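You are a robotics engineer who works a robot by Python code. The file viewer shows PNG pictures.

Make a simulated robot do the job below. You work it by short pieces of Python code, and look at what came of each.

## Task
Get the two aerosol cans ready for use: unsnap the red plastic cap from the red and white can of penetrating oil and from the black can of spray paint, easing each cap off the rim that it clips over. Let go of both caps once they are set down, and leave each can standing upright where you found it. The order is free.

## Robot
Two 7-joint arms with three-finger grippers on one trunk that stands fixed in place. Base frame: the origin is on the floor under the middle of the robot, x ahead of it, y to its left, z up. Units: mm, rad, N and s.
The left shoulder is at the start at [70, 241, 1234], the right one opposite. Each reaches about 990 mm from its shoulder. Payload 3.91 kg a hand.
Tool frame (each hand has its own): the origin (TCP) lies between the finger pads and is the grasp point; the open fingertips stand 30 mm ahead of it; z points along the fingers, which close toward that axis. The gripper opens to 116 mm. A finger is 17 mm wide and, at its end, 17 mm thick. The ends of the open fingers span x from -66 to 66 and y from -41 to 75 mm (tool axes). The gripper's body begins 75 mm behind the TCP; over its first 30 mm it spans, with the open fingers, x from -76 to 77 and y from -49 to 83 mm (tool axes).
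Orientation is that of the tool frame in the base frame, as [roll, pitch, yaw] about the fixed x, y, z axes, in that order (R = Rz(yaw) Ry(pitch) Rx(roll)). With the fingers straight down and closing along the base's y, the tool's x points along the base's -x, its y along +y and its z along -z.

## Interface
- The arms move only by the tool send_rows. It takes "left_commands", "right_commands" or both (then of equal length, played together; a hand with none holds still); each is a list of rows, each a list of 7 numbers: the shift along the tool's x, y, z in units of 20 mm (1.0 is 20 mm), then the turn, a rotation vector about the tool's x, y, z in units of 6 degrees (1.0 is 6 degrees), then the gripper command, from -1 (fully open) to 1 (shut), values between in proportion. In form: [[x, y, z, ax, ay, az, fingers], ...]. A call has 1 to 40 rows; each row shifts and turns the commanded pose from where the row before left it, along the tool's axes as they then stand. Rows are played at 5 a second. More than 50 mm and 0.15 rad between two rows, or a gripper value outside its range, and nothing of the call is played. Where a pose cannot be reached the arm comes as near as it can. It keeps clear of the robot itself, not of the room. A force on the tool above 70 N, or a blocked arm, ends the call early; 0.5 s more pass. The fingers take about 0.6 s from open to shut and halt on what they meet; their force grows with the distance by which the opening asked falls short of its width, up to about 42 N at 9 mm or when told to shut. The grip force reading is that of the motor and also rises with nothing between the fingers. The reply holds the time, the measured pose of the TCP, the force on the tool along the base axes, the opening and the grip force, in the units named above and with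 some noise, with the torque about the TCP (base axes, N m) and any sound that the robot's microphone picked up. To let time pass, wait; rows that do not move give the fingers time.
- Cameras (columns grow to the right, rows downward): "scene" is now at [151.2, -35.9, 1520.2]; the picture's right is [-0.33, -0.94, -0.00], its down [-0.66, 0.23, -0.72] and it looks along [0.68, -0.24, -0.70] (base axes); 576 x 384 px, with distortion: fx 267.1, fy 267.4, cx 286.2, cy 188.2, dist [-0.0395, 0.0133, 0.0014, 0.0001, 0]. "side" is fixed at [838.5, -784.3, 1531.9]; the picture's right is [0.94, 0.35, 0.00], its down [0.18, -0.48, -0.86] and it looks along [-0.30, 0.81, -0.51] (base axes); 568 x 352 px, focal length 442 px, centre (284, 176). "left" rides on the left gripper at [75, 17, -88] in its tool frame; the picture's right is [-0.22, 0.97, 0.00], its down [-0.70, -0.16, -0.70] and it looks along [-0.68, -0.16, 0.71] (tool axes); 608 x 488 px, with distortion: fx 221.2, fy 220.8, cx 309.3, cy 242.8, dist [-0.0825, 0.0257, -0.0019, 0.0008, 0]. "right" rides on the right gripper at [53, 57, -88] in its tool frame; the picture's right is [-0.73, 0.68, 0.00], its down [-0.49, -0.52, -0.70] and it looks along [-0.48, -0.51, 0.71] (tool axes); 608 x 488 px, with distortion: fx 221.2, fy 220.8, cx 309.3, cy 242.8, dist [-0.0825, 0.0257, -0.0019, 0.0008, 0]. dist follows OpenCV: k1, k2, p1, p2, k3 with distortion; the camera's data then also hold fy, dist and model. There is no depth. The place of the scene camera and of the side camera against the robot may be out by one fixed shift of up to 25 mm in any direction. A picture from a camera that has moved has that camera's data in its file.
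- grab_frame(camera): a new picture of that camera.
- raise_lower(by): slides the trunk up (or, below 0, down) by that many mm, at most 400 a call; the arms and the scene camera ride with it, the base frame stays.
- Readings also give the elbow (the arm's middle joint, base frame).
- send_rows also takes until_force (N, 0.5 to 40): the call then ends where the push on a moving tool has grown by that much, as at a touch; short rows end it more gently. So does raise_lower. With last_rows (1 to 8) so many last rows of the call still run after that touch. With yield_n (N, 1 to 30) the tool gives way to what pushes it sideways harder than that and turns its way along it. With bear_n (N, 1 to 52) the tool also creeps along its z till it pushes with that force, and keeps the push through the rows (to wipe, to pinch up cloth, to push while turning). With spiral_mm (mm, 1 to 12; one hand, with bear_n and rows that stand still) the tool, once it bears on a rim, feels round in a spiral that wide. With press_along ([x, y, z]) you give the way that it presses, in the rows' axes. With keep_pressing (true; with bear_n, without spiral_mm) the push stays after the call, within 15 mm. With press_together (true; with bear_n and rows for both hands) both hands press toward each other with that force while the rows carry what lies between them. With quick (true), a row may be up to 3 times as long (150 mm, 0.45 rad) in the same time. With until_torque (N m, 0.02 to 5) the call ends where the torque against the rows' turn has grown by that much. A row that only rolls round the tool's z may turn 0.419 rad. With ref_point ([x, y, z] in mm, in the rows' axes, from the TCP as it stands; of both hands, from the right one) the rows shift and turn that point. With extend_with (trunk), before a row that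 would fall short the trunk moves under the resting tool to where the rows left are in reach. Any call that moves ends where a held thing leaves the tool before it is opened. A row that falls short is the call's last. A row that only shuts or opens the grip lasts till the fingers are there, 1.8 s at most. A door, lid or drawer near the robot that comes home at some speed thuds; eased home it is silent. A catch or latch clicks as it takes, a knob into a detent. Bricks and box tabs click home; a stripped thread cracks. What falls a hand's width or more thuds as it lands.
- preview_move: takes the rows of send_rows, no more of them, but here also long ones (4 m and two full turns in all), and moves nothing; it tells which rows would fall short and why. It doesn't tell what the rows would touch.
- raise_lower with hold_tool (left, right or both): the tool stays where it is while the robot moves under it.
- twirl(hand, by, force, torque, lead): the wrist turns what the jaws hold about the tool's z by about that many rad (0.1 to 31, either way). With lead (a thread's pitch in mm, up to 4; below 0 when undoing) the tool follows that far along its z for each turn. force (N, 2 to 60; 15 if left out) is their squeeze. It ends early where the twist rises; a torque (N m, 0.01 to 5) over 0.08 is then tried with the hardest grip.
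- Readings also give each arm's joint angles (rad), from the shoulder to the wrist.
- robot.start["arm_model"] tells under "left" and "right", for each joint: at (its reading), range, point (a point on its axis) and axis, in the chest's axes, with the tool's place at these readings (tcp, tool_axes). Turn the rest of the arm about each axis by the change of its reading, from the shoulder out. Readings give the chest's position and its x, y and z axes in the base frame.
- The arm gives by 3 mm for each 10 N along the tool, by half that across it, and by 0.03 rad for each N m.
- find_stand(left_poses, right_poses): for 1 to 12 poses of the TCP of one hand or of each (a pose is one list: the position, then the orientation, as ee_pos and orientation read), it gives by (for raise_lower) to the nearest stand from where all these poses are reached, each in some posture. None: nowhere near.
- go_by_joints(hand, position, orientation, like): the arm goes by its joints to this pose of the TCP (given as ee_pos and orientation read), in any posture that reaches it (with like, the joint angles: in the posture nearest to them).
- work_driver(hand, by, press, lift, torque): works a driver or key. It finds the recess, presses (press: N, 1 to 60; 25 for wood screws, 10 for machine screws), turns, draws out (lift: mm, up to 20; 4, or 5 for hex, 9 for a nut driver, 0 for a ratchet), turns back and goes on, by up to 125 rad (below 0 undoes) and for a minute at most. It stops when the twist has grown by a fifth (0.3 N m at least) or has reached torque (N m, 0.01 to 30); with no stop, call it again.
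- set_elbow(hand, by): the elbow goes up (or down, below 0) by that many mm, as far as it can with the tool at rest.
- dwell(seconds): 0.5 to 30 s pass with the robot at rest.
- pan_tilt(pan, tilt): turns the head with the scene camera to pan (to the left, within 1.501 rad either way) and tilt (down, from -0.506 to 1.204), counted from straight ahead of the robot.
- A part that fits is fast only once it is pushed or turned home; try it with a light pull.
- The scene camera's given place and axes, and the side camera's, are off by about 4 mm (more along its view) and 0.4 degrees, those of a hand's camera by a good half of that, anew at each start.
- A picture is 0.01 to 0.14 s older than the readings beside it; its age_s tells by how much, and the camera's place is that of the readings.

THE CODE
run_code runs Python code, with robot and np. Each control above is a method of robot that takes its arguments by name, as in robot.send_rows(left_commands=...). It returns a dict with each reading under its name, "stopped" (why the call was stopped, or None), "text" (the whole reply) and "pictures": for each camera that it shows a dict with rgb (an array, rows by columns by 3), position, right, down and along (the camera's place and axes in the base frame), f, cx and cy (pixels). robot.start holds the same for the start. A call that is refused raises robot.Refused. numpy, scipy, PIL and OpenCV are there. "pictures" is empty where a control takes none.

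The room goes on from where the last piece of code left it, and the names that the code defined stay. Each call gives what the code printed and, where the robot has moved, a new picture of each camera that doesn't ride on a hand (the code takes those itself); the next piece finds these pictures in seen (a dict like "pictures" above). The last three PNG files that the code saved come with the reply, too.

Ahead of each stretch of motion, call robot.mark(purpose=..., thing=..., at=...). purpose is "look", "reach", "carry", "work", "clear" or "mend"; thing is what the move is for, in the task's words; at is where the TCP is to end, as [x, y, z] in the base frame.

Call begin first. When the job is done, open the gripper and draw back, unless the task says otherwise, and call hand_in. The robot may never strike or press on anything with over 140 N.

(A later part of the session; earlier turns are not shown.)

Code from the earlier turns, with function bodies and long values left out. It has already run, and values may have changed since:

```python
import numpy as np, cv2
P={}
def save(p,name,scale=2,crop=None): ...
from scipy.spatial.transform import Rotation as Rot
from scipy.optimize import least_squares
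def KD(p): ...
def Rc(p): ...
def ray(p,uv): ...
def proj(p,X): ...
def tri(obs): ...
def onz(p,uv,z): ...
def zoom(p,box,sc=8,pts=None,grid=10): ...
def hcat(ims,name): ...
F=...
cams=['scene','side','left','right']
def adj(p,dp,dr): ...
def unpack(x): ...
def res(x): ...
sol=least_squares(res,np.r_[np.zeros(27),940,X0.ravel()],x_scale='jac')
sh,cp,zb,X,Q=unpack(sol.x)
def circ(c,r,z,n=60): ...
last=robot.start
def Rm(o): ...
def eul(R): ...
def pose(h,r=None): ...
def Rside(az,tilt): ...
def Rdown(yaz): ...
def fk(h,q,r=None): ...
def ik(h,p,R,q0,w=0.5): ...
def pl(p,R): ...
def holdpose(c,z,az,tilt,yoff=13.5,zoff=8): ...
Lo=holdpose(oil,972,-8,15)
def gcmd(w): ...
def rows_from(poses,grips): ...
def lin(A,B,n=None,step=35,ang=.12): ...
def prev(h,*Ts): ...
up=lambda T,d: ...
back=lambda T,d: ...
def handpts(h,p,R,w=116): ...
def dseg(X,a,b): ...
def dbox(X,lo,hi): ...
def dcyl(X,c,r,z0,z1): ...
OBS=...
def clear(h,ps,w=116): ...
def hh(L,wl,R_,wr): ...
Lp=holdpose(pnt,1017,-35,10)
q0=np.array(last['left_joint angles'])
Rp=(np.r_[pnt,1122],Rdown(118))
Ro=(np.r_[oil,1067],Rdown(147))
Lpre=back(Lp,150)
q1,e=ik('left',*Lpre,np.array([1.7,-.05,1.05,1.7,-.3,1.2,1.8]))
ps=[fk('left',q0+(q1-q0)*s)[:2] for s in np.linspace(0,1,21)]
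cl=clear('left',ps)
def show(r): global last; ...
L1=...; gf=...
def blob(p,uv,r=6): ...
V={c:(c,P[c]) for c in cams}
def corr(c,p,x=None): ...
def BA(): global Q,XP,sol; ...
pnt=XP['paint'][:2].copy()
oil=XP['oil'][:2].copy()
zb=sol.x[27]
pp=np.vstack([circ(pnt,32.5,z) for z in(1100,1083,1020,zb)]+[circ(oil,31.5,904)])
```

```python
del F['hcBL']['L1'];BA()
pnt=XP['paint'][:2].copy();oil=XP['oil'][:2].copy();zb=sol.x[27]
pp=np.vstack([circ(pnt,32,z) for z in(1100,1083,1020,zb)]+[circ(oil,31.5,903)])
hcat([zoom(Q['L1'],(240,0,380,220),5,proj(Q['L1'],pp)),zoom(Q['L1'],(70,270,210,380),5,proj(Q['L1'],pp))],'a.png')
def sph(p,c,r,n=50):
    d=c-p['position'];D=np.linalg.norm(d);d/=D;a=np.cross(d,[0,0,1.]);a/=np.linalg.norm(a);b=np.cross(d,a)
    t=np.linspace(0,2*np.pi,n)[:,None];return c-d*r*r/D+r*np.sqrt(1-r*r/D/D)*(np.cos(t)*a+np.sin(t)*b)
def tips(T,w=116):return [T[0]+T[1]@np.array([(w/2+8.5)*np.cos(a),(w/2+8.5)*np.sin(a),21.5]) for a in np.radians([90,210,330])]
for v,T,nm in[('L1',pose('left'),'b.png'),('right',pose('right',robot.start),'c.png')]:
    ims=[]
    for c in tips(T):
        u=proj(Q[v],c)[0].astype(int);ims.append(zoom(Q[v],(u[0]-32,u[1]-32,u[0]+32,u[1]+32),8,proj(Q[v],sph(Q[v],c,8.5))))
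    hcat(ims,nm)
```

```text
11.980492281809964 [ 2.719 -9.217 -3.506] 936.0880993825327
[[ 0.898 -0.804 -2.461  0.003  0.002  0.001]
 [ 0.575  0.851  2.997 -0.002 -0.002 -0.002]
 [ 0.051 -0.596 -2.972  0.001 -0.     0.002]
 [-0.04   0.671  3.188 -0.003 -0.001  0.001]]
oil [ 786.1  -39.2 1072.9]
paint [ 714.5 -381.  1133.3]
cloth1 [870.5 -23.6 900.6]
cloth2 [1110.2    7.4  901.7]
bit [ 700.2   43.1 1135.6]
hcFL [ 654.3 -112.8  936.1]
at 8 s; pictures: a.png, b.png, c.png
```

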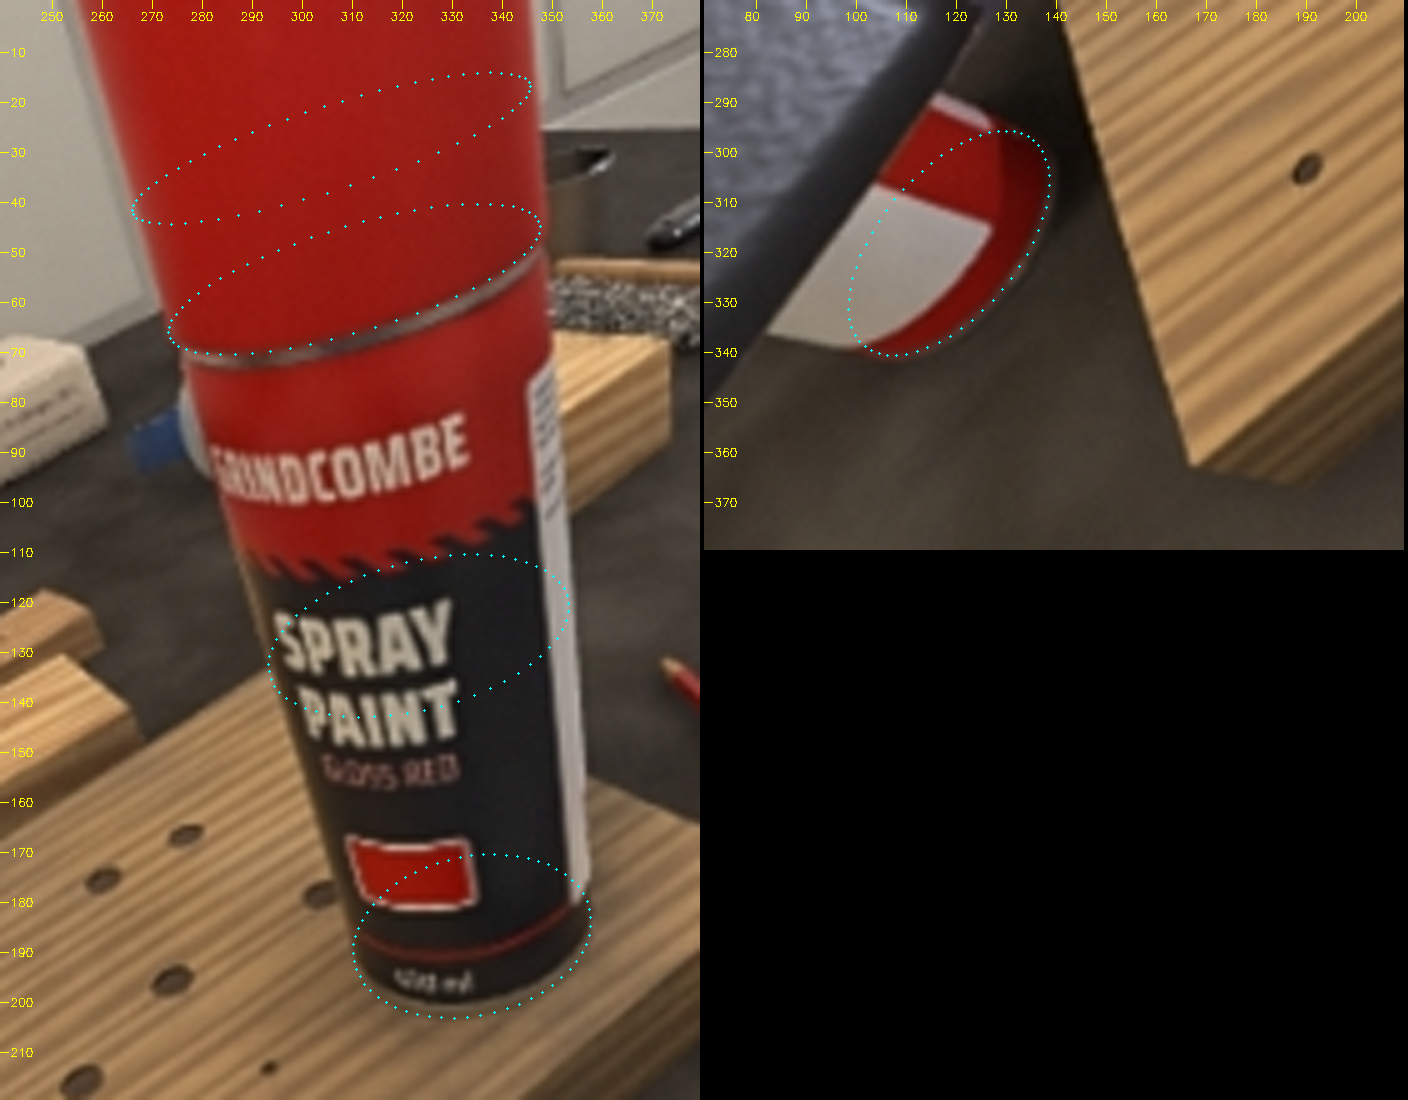

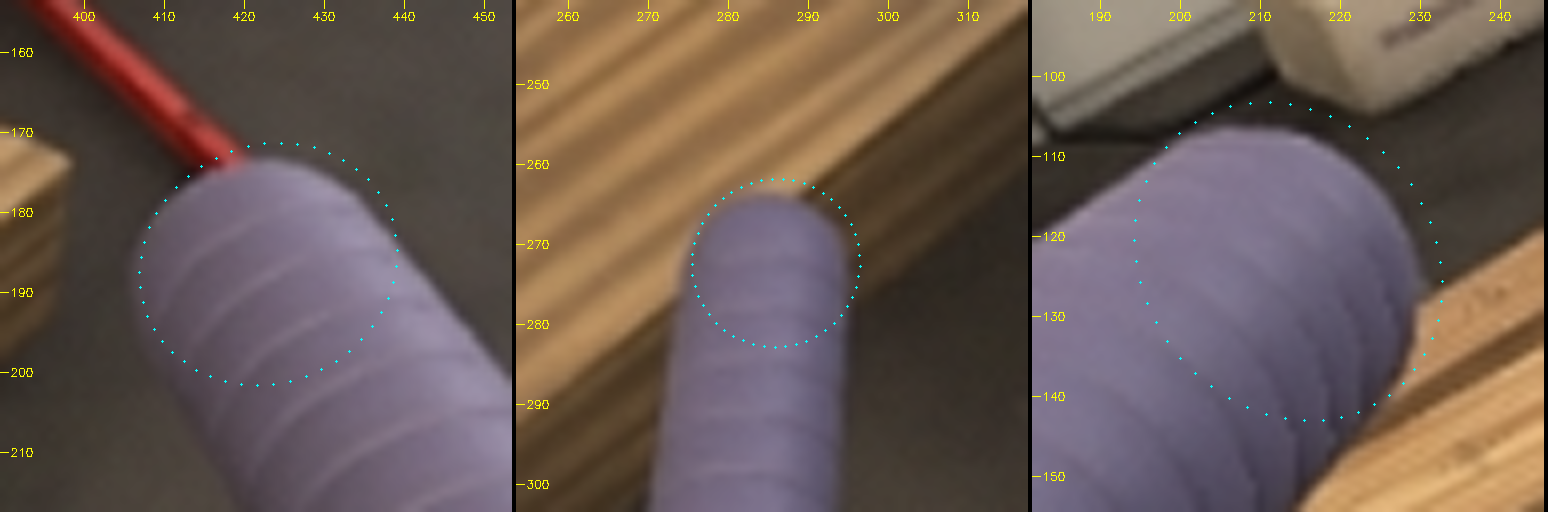

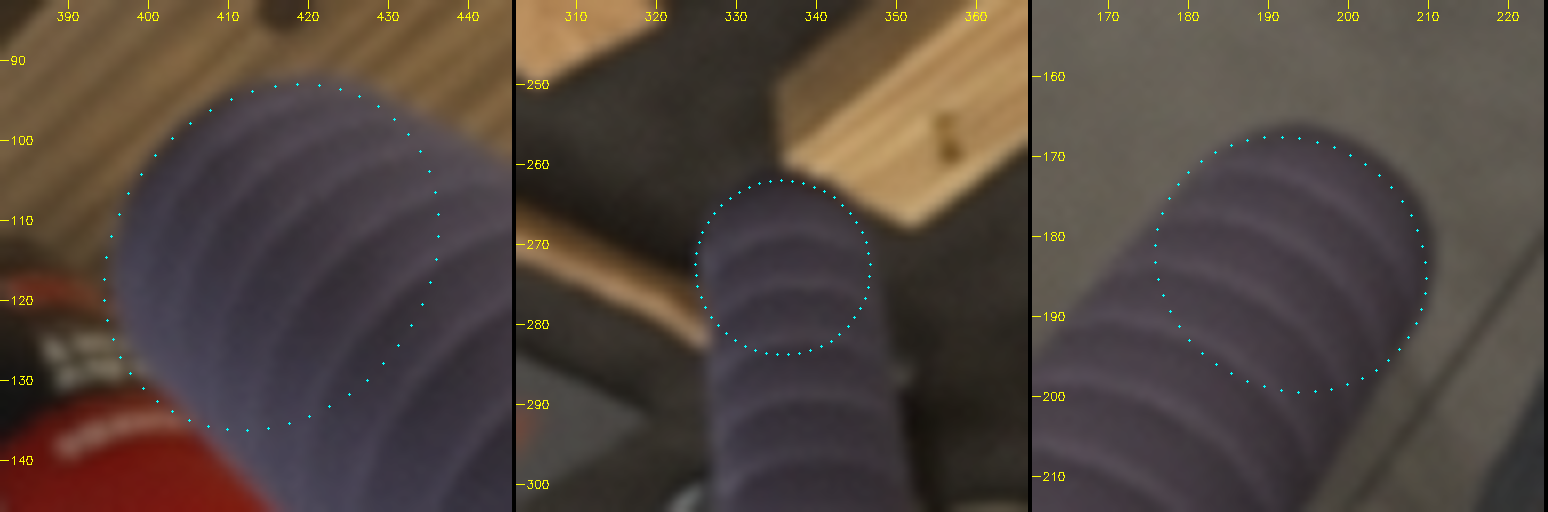

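```python
pnt=np.array([714.3,-382.])
def ease(n):
    v=np.minimum(1,np.minimum(np.arange(n)+.6,n-np.arange(n)-.5)/max(1,min(3,n/3)));return np.cumsum(v)/v.sum()
def interp(A,B,s):
    rv=Rot.from_matrix(A[1].T@B[1]).as_rotvec()
    return (np.array(A[0])+(np.array(B[0])-A[0])*s,A[1]@Rot.from_rotvec(rv*s).as_matrix())
def path(A,B,n,via=None):
    out=[]
    if via is not None:
        cp=np.array([A[0]]+list(via)+[B[0]],float);m=len(cp)-1
        from math import comb
        t=np.linspace(0,1,300)[:,None];C=sum(comb(m,i)*t**i*(1-t)**(m-i)*cp[i] for i in range(m+1))
        L=np.r_[0,np.cumsum(np.linalg.norm(np.diff(C,axis=0),axis=1))];L/=L[-1]
    for s in ease(n):
        p,R=interp(A,B,s)
        if via is not None:p=np.array([np.interp(s,L,C[:,k]) for k in range(3)])
        out.append((p,R))
    return out
def mk(h,ps,w,A=None):
    ws=w if hasattr(w,'__len__') else [w]*len(ps)
    return rows_from([A or pose(h)]+ps,[gcmd(x) for x in ws])
def fl(p): return [round(float(x),1) for x in p]
Lp=holdpose(pnt,1015,-35,10,13.3,8);Rp=(np.r_[pnt,1120],Rdown(118))
pL=path(pose('left'),Lp,13);pR=path(pose('right'),up(Rp,65),13,[np.r_[pnt,1280]])
print(clear('left',pL),clear('right',pR),min(hh(a,116,b,116) for a,b in zip(pL,pR)))
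cl,cr=mk('left',pL,116),mk('right',pR,[110,104,98]+[92]*10)
pv=robot.preview_move(left_commands=cl,right_commands=cr);print(pv['text'])
if 'every row' in pv['text']:
    robot.mark(purpose='reach',thing='black can of spray paint',at=fl(Lp[0]))
    show(robot.send_rows(left_commands=cl,right_commands=cr))
    print(Lp[0],eul(Lp[1]))
    L2=gf('left');R2=gf('right')
    pp=np.vstack([circ(pnt,31.7,z) for z in(1130,1083,zb)])
    hcat([zoom(L2,(0,0,608,488),2,proj(corr('left',L2),circ(pnt,31.7,zb)),50)],'a.png');hcat([zoom(R2,(0,0,608,488),2,proj(corr('right',R2),pp),50)],'b.png')
```

```text
{'bit': (266, 0), 'drill': (359, 0), 'bat': (385, 0), 'bench': (43, 12), 'board': (8, 12), 'oil': (224, 12), 'paint': (5, 9)} {'bit': (354, 12), 'drill': (475, 12), 'bat': (543, 12), 'bench': (250, 12), 'board': (216, 12), 'oil': (275, 12), 'paint': (35, 12)} 36.7
every row is in reach
time: 11.2
left_ee_pos: [717.0, -369.4, 1016.4]
left_orientation: [-3.131, -1.397, -0.624]
left_wrist_force: [0.5, 0.8, -0.6]
left_moment: [0.0, 0.01, 0.02]
left_gripper_width: 115.8
left_grip_force: 0.0
left_joint angles: [1.534, -0.295, 1.112, 1.072, -0.243, 0.848, 1.775]
left_elbow: [414.7, 103.0, 1209.9]
right_ee_pos: [713.7, -381.9, 1186.6]
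right_orientation: [-3.14, 0.004, -2.65]
right_wrist_force: [-0.4, 1.0, -0.8]
right_moment: [-0.03, 0.02, 0.0]
right_gripper_width: 92.1
right_grip_force: 0.0
right_joint angles: [2.091, 0.75, 1.133, 1.138, 1.246, 2.042, 2.286]
right_elbow: [326.4, -475.2, 1367.4]
left joints allow a turn about the tool's z of: [5.061, -2.094]
right joints allow a turn about the tool's z of: [0.698, -5.236]
trunk travel left (down, up): [-771.0, 69.0]
chest position: [5.5, -2.8, 1234.2]
chest axes: [[1.0, 0.0, -0.0046], [0.0, 1.0, 0.0024], [0.0046, -0.0024, 1.0]]
head pan, tilt: [-0.337, 0.764]
[ 715.475 -366.586 1016.389] [ 3.142 -1.396 -0.611]
at 11 s; pictures: scene, side, a.png, b.png
```

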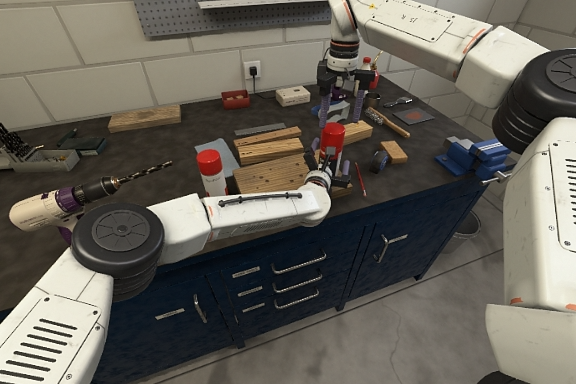

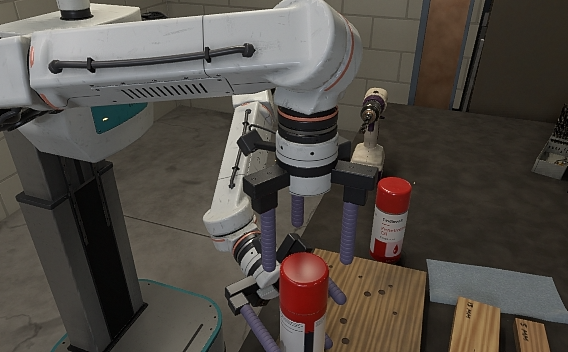

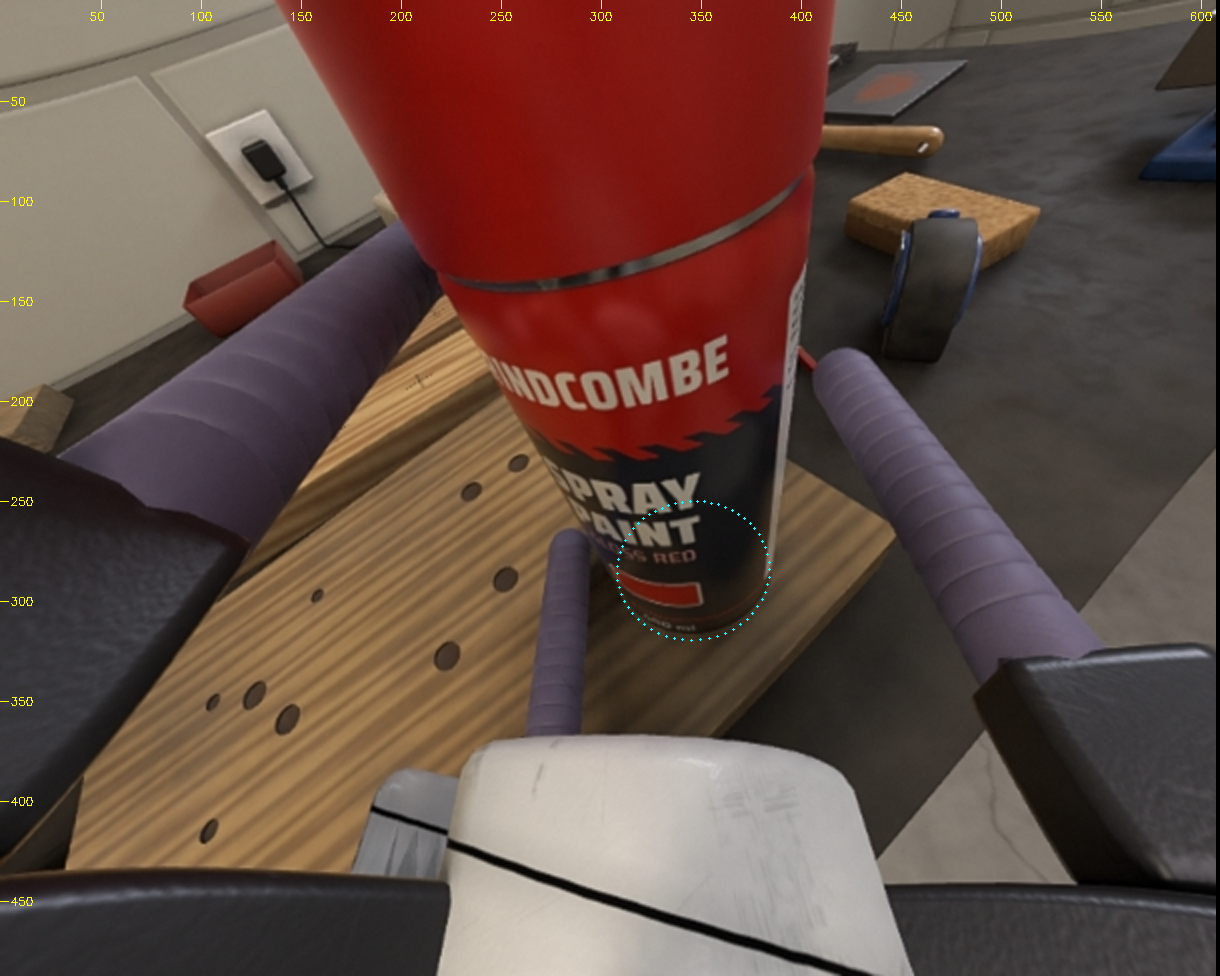

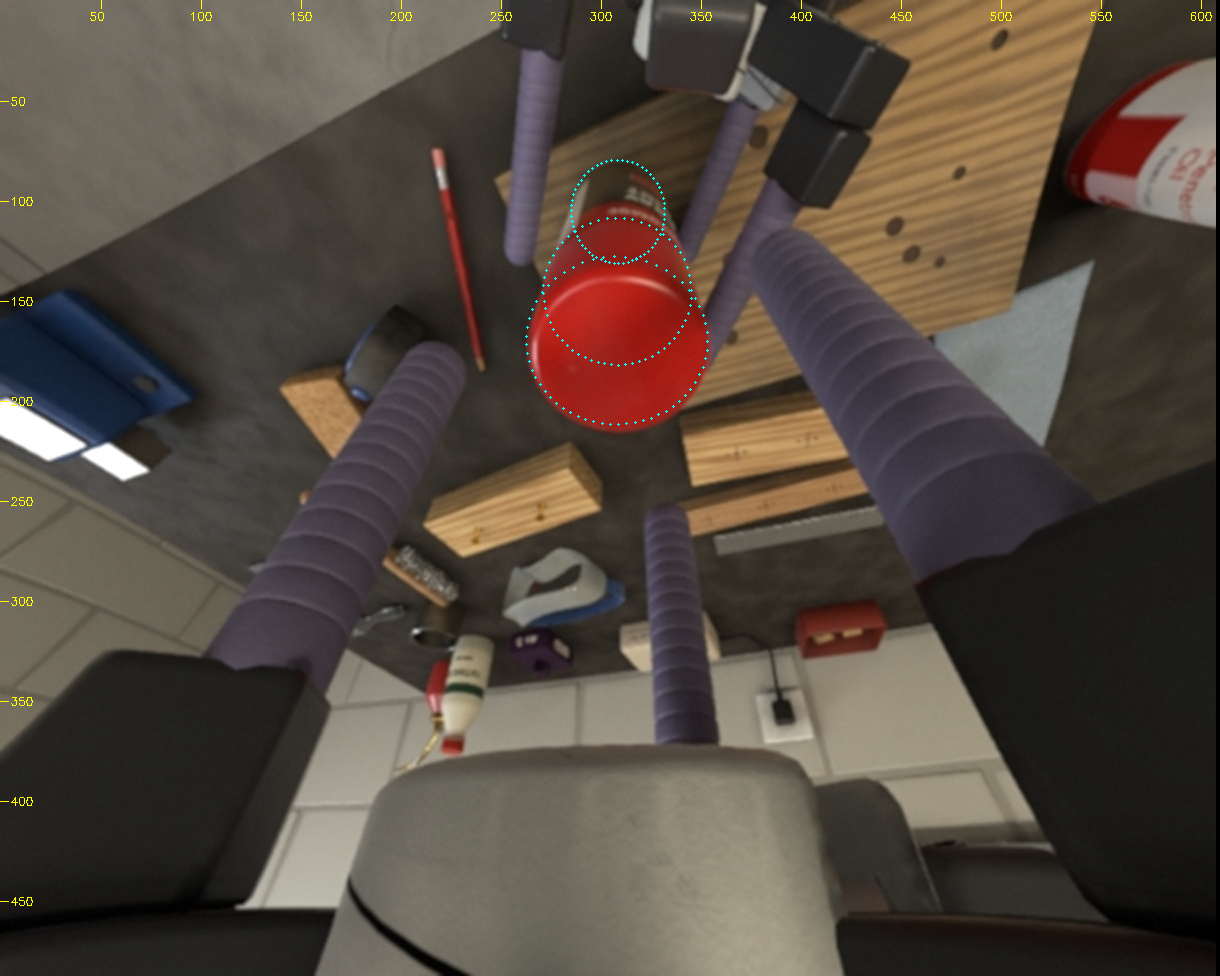

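```python
def fitcyl(obs,c0,r0=32,fixr=False):
    rs=[ray(p,uv) for p,uv in obs]
    def f(x):
        r=r0 if fixr else x[2]
        return [abs((x[0]-o[0])*d[1]-(x[1]-o[1])*d[0])/np.hypot(d[0],d[1])-r for o,d in rs]+[(x[2]-r0)*.01]
    s=least_squares(f,np.r_[c0,r0]);return s.x,s.fun.round(1)
def addview(v,c,p,rad=6,skip=()):
    V[v]=(c,p);q=corr(c,p);pts=[]
    for n in F:
        if n[0]=='h' and n[1]!='c' and n not in skip:
            uv=proj(q,XP[n])[0]
            if 10<uv[0]<598 and 10<uv[1]<478:
                b=blob(p,uv,rad);d=np.array(b)-uv;print(n,d.round(1),end='; ')
                if np.linalg.norm(d)<5:F[n][v]=b
    print()
addview('L2','left',L2,9,('h2','h10','h7'));addview('R2','right',R2,7,('h6','h7','h8','h9','h10'))
BA()
ob=[(Q['L2'],uv) for uv in[(139,1),(178,69),(417,2),(411,60)]]+[(Q['L1'],uv) for uv in[(256,1),(268,45),(346.5,1),(349,40)]]+[(Q['R2'],uv) for uv in[(263.5,172),(354,172)]]
c,e=fitcyl(ob,pnt);print(c,e)
T=pose('left');print('in left tool',T[1].T@(np.r_[c[:2],1015]-T[0]))
pp=np.vstack([circ(c,c[2],z) for z in(1130,1083,sol.x[27])])
hcat([zoom(Q['L2'],(120,0,440,340),3,proj(Q['L2'],pp[60:]),20),zoom(Q['R2'],(240,60,380,230),6,proj(Q['R2'],pp))],'a.png')
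```

```text
h3 [ 2.1 -1.5]; h4 [ 2.  -1.3]; h5 [ 2.3 -1.4]; h6 [ 1.7 -1.1]; h8 [ 1.4 -1.5]; h9 [ 1.3 -1.3]; 
h1 [-0.2  3. ]; h2 [0.1 2.1]; h3 [0.1 1.6]; h4 [0.  1.6]; h5 [-0.1  1.6]; 
15.994904778837007 [ 2.87  -9.887 -3.425] 935.1143201304329
[[ 0.557 -0.61  -3.411  0.003  0.002  0.002]
 [ 0.633  1.179  1.786 -0.002 -0.002 -0.002]
 [-0.128 -0.447 -2.998  0.001  0.     0.003]
 [-0.607  0.276  2.803 -0.003 -0.002  0.001]]
oil [ 787.1  -39.2 1072.3]
paint [ 715.1 -381.5 1132.7]
cloth1 [871.8 -23.5 899.6]
cloth2 [1112.2    7.5  900.7]
bit [ 701.    43.2 1135.2]
hcFL [ 655.  -112.6  935.1]
[ 715.984 -383.309   32.279] [ 0.5  0.6  0.   0.2 -0.5  0.1  0.6  0.6 -1.4 -0.8  0. ]
in left tool [-0.116 11.96   7.308]
at 11 s; pictures: a.png
```

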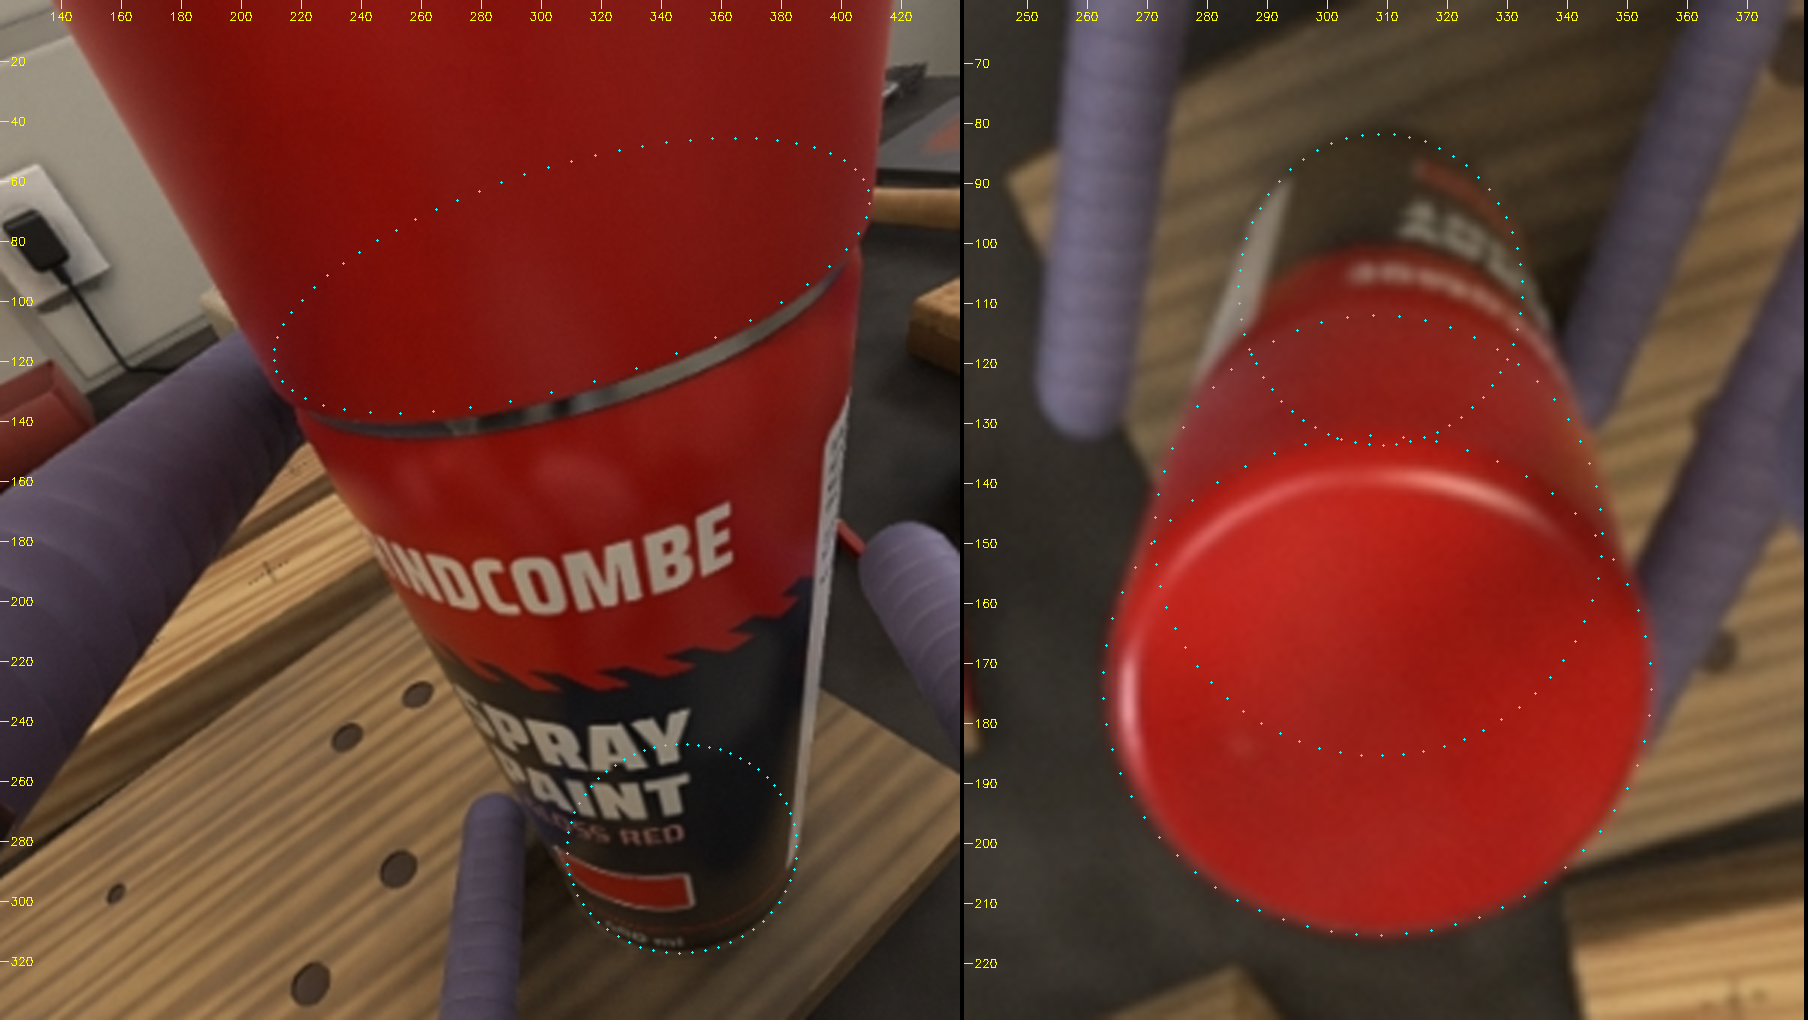

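```python
pnt=np.array([715.6,-383.8]);oil=np.array([787.3,-39.5]);zb=935.1
Rp=(np.r_[pnt,1119],Rdown(118))
pR=path(pose('right'),Rp,9)
cl=[[0,0,0,0,0,0,gcmd(w)] for w in(108,101,96,92,88,84,80,0,0)];cr=mk('right',pR,92)
robot.mark(purpose='reach',thing='red cap of the spray paint can',at=fl(Rp[0]))
show(robot.send_rows(left_commands=cl,right_commands=cr))
L3=gf('left');R3=gf('right')
pp=np.vstack([circ(pnt,32.2,z) for z in(1130,1083)])
hcat([zoom(L3,(0,0,608,488),2,proj(corr('left',L3),pp[60:]),50)],'a.png');hcat([zoom(R3,(0,0,608,488),2,proj(corr('right',R3),pp),50)],'b.png')
```

```text
time: 13.7
left_ee_pos: [716.9, -369.7, 1016.5]
left_orientation: [-3.138, -1.394, -0.617]
left_wrist_force: [0.8, -0.5, -0.5]
left_moment: [0.0, -0.05, 0.01]
left_gripper_width: 92.0
left_grip_force: 40.4
left_joint angles: [1.538, -0.295, 1.114, 1.073, -0.236, 0.846, 1.772]
left_elbow: [416.6, 105.7, 1206.4]
right_ee_pos: [714.4, -382.6, 1119.4]
right_orientation: [-3.14, 0.001, -2.656]
right_wrist_force: [0.2, -0.1, 0.3]
right_moment: [-0.01, -0.01, -0.02]
right_gripper_width: 92.1
right_grip_force: 0.2
right_joint angles: [1.99, 0.799, 1.159, 1.211, 1.253, 1.915, 2.393]
right_elbow: [329.7, -484.5, 1337.9]
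left joints allow a turn about the tool's z of: [5.061, -2.094]
right joints allow a turn about the tool's z of: [0.698, -5.411]
trunk travel left (down, up): [-771.0, 69.0]
chest position: [6.0, -3.0, 1234.2]
chest axes: [[1.0, -0.0001, -0.005], [0.0001, 1.0, 0.0026], [0.005, -0.0026, 1.0]]
head pan, tilt: [-0.337, 0.764]
at 14 s; pictures: scene, side, a.png, b.png
```

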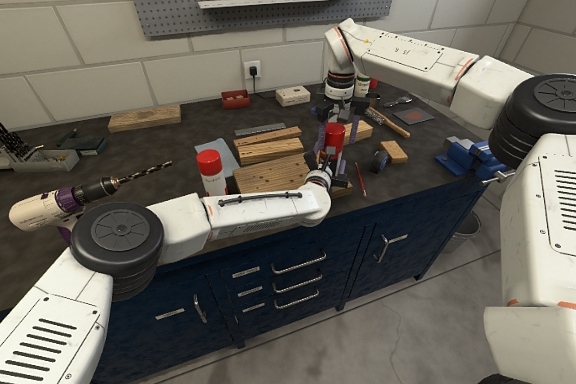

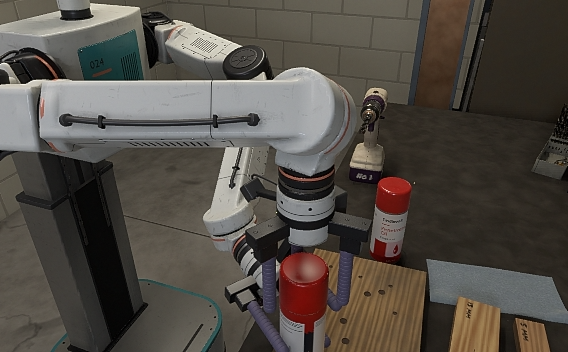

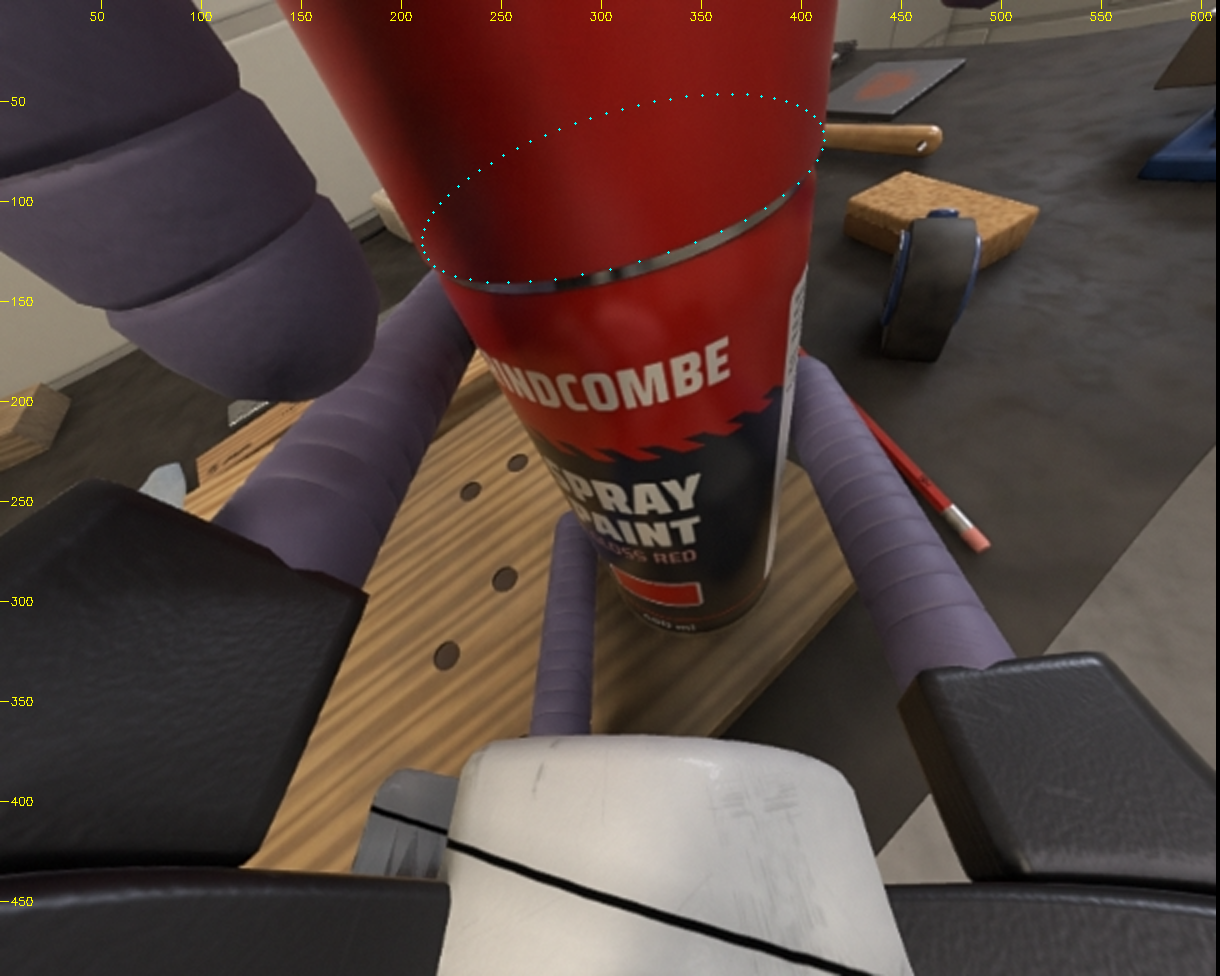

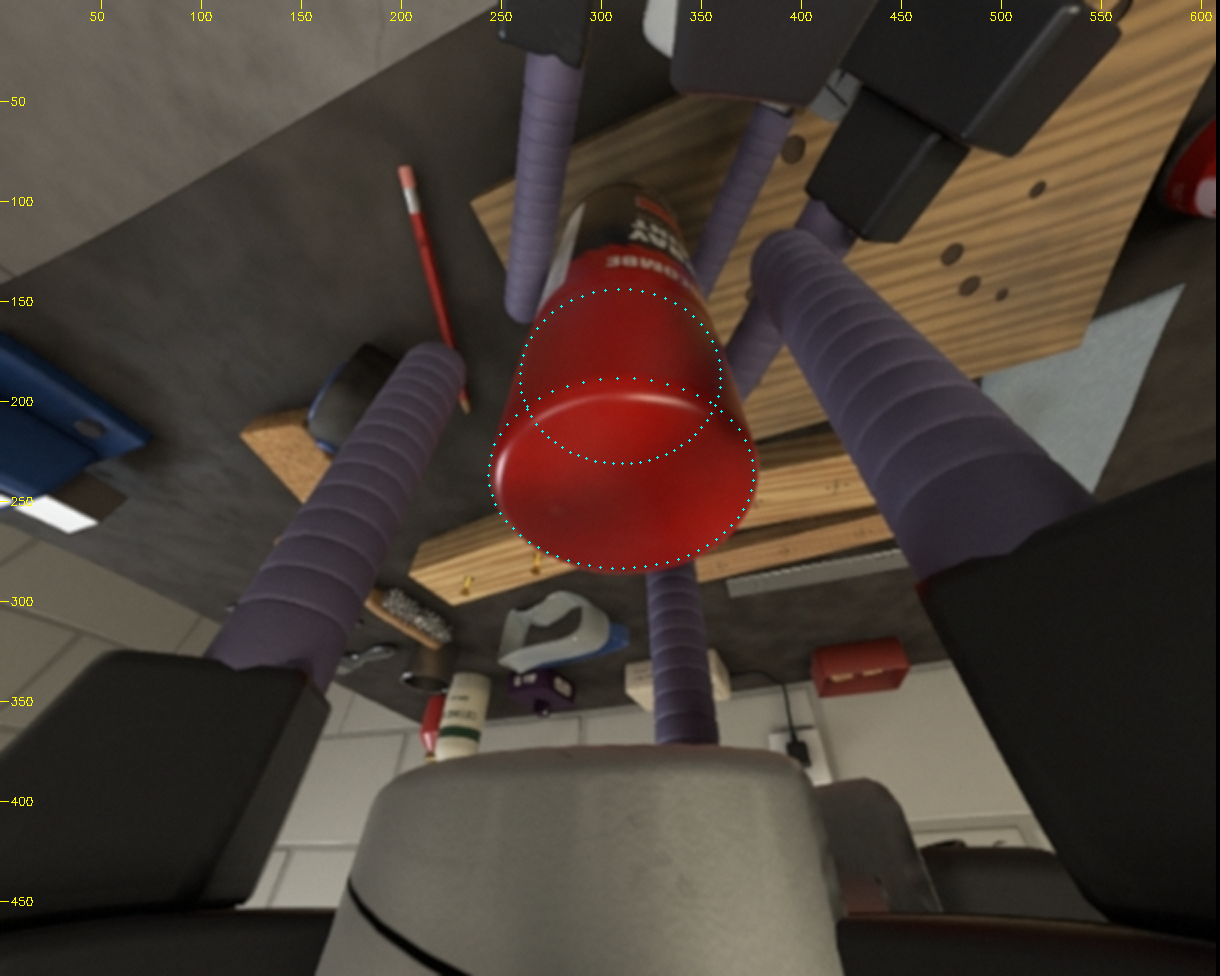

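```python
def brief(r):
    global last
    last=r
    skip=('joint','elbow','trunk','chest axes','head pan')
    print(' | '.join(l for l in r['text'].split('\n') if not any(k in l.split(':')[0] for k in skip)))
A=pose('right');pR=path(A,(A[0]+[1.5,-1.3,0],A[1]),3);pR+=[pR[-1]]*4
brief(robot.send_rows(right_commands=mk('right',pR,[82,73,67,62,57,0,0])))
if last['stopped'] is None and 55<last['right_gripper_width']<72:
    robot.mark(purpose='work',thing='red cap of the spray paint can',at=fl(up(Rp,55)[0]))
    brief(robot.send_rows(right_commands=[[0,0,-1.5/20,0,0,0,1]]*6))
L4=gf('left');hcat([zoom(L4,(0,0,608,488),2,None,50)],'a.png')
```

```text
time: 16.1 | left_ee_pos: [717.4, -369.5, 1016.6] | left_orientation: [-3.134, -1.393, -0.624] | left_wrist_force: [1.5, -1.4, -0.4] | left_mean force: [1.06, -1.24, -0.12] | left_moment: [0.07, 0.13, 0.01] | left_gripper_width: 92.0 | left_grip_force: 40.2 | right_ee_pos: [715.5, -385.3, 1119.0] | right_orientation: [-3.141, -0.007, -2.656] | right_wrist_force: [-2.7, 2.0, 1.9] | right_mean force: [-2.05, 0.94, 1.09] | right_moment: [0.03, 0.08, -0.01] | right_gripper_width: 64.0 | right_grip_force: 41.5 | chest position: [5.6, -2.8, 1234.2]
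time: 17.8 | left_ee_pos: [717.0, -369.1, 1016.6] | left_orientation: [-3.133, -1.394, -0.626] | left_wrist_force: [0.8, 1.5, -0.4] | left_moment: [0.01, 0.08, 0.04] | left_gripper_width: 92.0 | left_grip_force: 40.8 | right_ee_pos: [715.1, -384.6, 1128.0] | right_orientation: [-3.14, -0.005, -2.657] | right_wrist_force: [-0.4, 0.8, -0.3] | right_moment: [0.02, 0.01, 0.01] | right_gripper_width: 64.0 | right_grip_force: 41.3 | chest position: [6.0, -2.9, 1234.2] | heard: pop
at 18 s; pictures: scene, side, a.png
```

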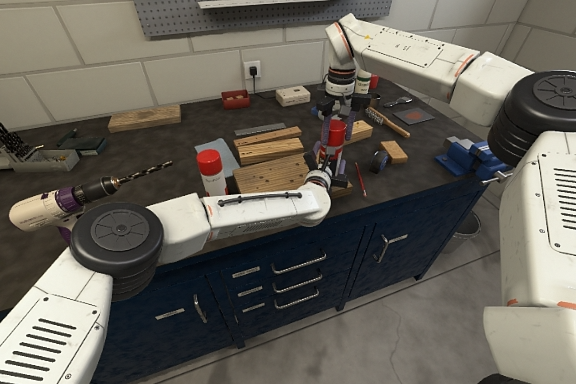

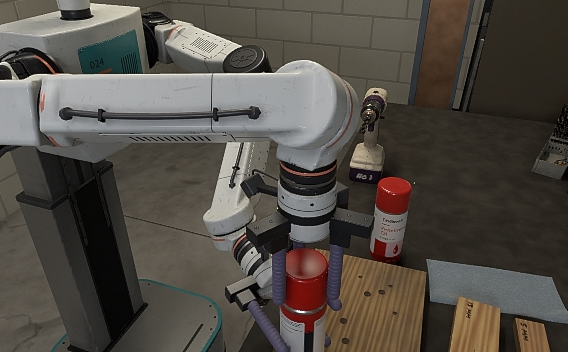

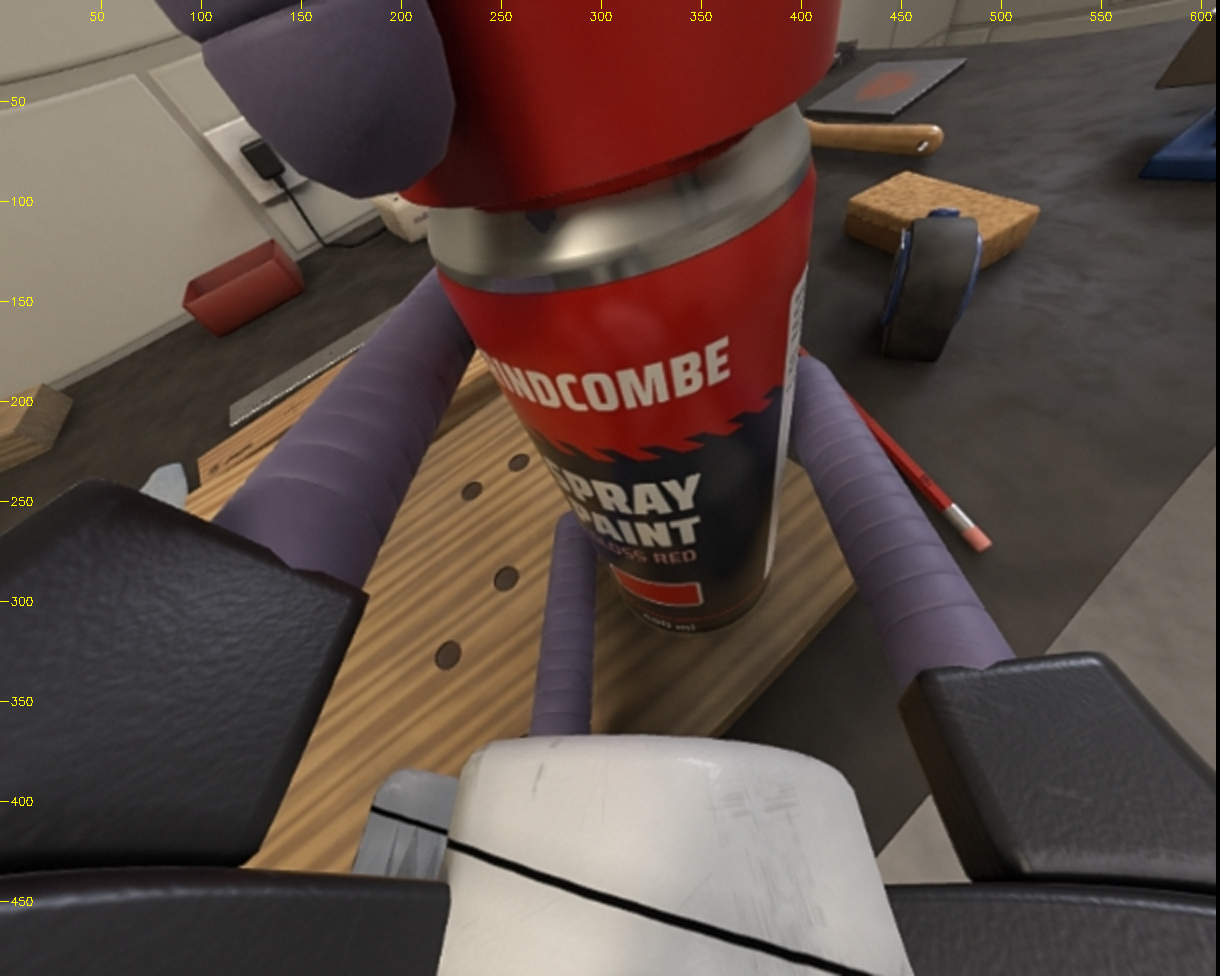

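```python
OBS['bench']=lambda X:dbox(X,np.array([588,-1200,0]),np.array([1300,1200,901]))
OBS['board']=lambda X:dbox(X,np.array([653,-449,900]),np.array([884,-104,936]))
OBS['oil']=lambda X:dcyl(X,oil,32,900,1073);OBS['paint']=lambda X:dcyl(X,pnt,32.5,935,1133)
c1=np.array([785.,-248]);capoff=1119-1082.5
S1=(np.r_[c1,zb+capoff],Rdown(135))
A=pose('right');B=(np.r_[A[0][:2],1178],A[1])
def poly(A,pts,B,n,s0=0,s1=1,rad=25):
    # polyline with rounded corners; the turn is made between fractions s0 and s1 of the way
    W=np.array([A[0]]+list(pts)+[B[0]],float);C=[W[0]]
    rads=rad if hasattr(rad,'__len__') else [rad]*len(pts)
    for a,b,c,r in zip(W[:-2],W[1:-1],W[2:],rads):
        p0=b+(a-b)/np.linalg.norm(a-b)*r;p2=b+(c-b)/np.linalg.norm(c-b)*r
        for t in np.linspace(0,1,15):C.append((1-t)**2*p0+2*t*(1-t)*b+t*t*p2)
    C=np.array(C+[W[-1]]);L=np.r_[0,np.cumsum(np.linalg.norm(np.diff(C,axis=0),axis=1))];L/=L[-1]
    return [(np.array([np.interp(s,L,C[:,k]) for k in range(3)]),interp(A,B,float(np.clip((s-s0)/(s1-s0),0,1)))[1]) for s in ease(n)]
N=25
pR=poly(A,[np.r_[A[0][:2],1205],np.r_[c1,1185]],up(S1,12),N,.2,.8,[35,85])
Lo=holdpose(oil,968,-8,15,13.3,8);Lopre=back(Lo,120)
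AL=pose('left')
pL=[AL]*6+poly(AL,[back(AL,150)[0],back(Lo,185)[0]+[0,-30,0]],Lopre,N-6,.2,.9,[65,50])
wL=[0,0,0,104,116,116]+[116]*(N-6)
cl,cr=mk('left',pL,wL),mk('right',pR,0)
print(clear('left',pL[5:]),clear('right',pR[3:],64),[hh(a,max(w,92),b,64) for a,b,w in zip(pL,pR,wL)])
print(np.array([np.r_[a[0],b[0]] for a,b in zip(pL,pR)]).round())
pv=robot.preview_move(left_commands=cl,right_commands=cr);print(pv['text'])
```

```text
{'bit': (68, 19), 'drill': (132, 19), 'bat': (174, 19), 'bench': (30, 19), 'board': (11, 0), 'oil': (59, 19), 'paint': (4, 0)} {'bit': (221, 17), 'drill': (342, 17), 'bat': (405, 19), 'bench': (52, 21), 'board': (17, 21), 'oil': (119, 21), 'paint': (12, 0)} [27.4, 27.4, 30.3, 37.8, 49.2, 60.3, 69.9, 77.6, 80.6, 79.2, 86.0, 93.7, 97.7, 100.0, 101.9, 109.0, 123.0, 141.9, 142.7, 148.6, 153.8, 152.5, 145.1, 139.8, 138.2]
[[ 717. -369. 1017.  715. -385. 1132.]
 [ 717. -369. 1017.  715. -385. 1141.]
 [ 717. -369. 1017.  715. -385. 1156.]
 [ 717. -369. 1017.  715. -384. 1174.]
 [ 717. -369. 1017.  717. -380. 1191.]
 [ 717. -369. 1017.  724. -367. 1200.]
 [ 713. -366. 1018.  732. -352. 1200.]
 [ 701. -357. 1020.  740. -336. 1198.]
 [ 681. -344. 1024.  748. -321. 1196.]
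 [ 659. -328. 1029.  756. -305. 1192.]
 [ 637. -311. 1034.  763. -290. 1186.]
 [ 618. -290. 1037.  770. -277. 1177.]
 [ 606. -266. 1039.  776. -266. 1165.]
 [ 599. -238. 1038.  780. -257. 1150.]
 [ 599. -211. 1036.  783. -252. 1133.]
 [ 600. -183. 1033.  785. -249. 1116.]
 [ 601. -155. 1030.  785. -248. 1098.]
 [ 602. -127. 1028.  785. -248. 1081.]
 [ 602.  -99. 1025.  785. -248. 1063.]
 [ 604.  -72. 1022.  785. -248. 1045.]
 [ 612.  -45. 1018.  785. -248. 1028.]
 [ 630.  -25. 1011.  785. -248. 1010.]
 [ 650.  -15. 1006.  785. -248.  995.]
 [ 662.  -11. 1002.  785. -248.  987.]
 [ 667.   -9. 1001.  785. -248.  984.]]
every row is in reach
at 18 s; pictures: scene, side
```

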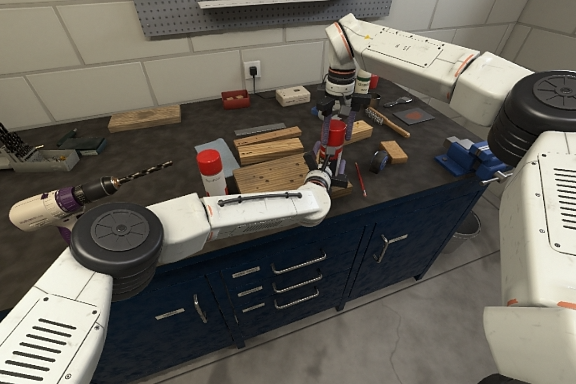

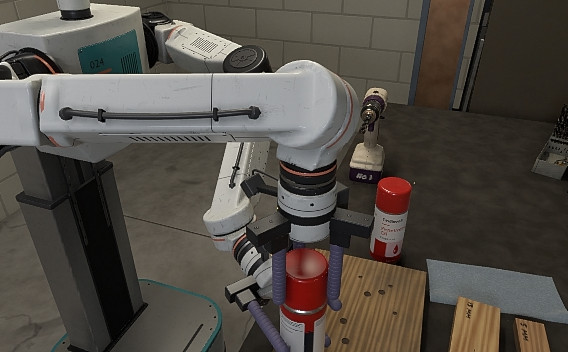

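```python
wL=[0,0,104,116,116,116]+[116]*(N-6);cl=mk('left',pL,wL)
print(clear('right',pR[7:],64))
robot.mark(purpose='carry',thing='red cap of the spray paint can',at=fl(S1[0]))
show(robot.send_rows(left_commands=cl,right_commands=cr))
print(Lopre[0],eul(Lopre[1]))
L5=gf('left');R5=gf('right')
po=np.vstack([circ(oil,32,z) for z in(1070,1027,900)])
hcat([zoom(L5,(0,0,608,488),2,proj(corr('left',L5),po),50)],'a.png');hcat([zoom(R5,(0,0,608,488),2,None,50)],'b.png')
```

```text
{'bit': (221, 13), 'drill': (342, 13), 'bat': (405, 15), 'bench': (52, 17), 'board': (17, 17), 'oil': (119, 17), 'paint': (32, 2)}
time: 23.7
left_ee_pos: [663.7, -8.6, 999.8]
left_orientation: [-3.141, -1.313, -0.139]
left_wrist_force: [-0.5, -1.0, 0.4]
left_moment: [-0.02, -0.02, 0.02]
left_gripper_width: 116.0
left_grip_force: 0.1
left_joint angles: [1.838, 0.291, 0.843, 1.998, -0.349, 1.599, 1.758]
left_elbow: [424.5, 323.7, 1310.8]
right_ee_pos: [784.8, -247.0, 982.7]
right_orientation: [3.139, -0.003, -2.355]
right_wrist_force: [0.9, 0.0, -0.7]
right_moment: [-0.02, 0.0, 0.01]
right_gripper_width: 64.0
right_grip_force: 40.8
right_joint angles: [1.689, 0.457, 1.237, 0.922, 1.312, 1.695, 2.264]
right_elbow: [412.7, -377.5, 1265.1]
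left joints allow a turn about the tool's z of: [1.92, -2.793]
right joints allow a turn about the tool's z of: [0.698, -5.236]
trunk travel left (down, up): [-771.0, 69.0]
chest position: [5.5, -0.7, 1233.3]
chest axes: [[1.0, 0.0, -0.005], [0.0, 1.0, 0.0007], [0.005, -0.0007, 1.0]]
head pan, tilt: [-0.337, 0.764]
[ 666.716   -9.122 1001.129] [ 3.142 -1.309 -0.14 ]
at 24 s; pictures: scene, side, a.png, b.png
```

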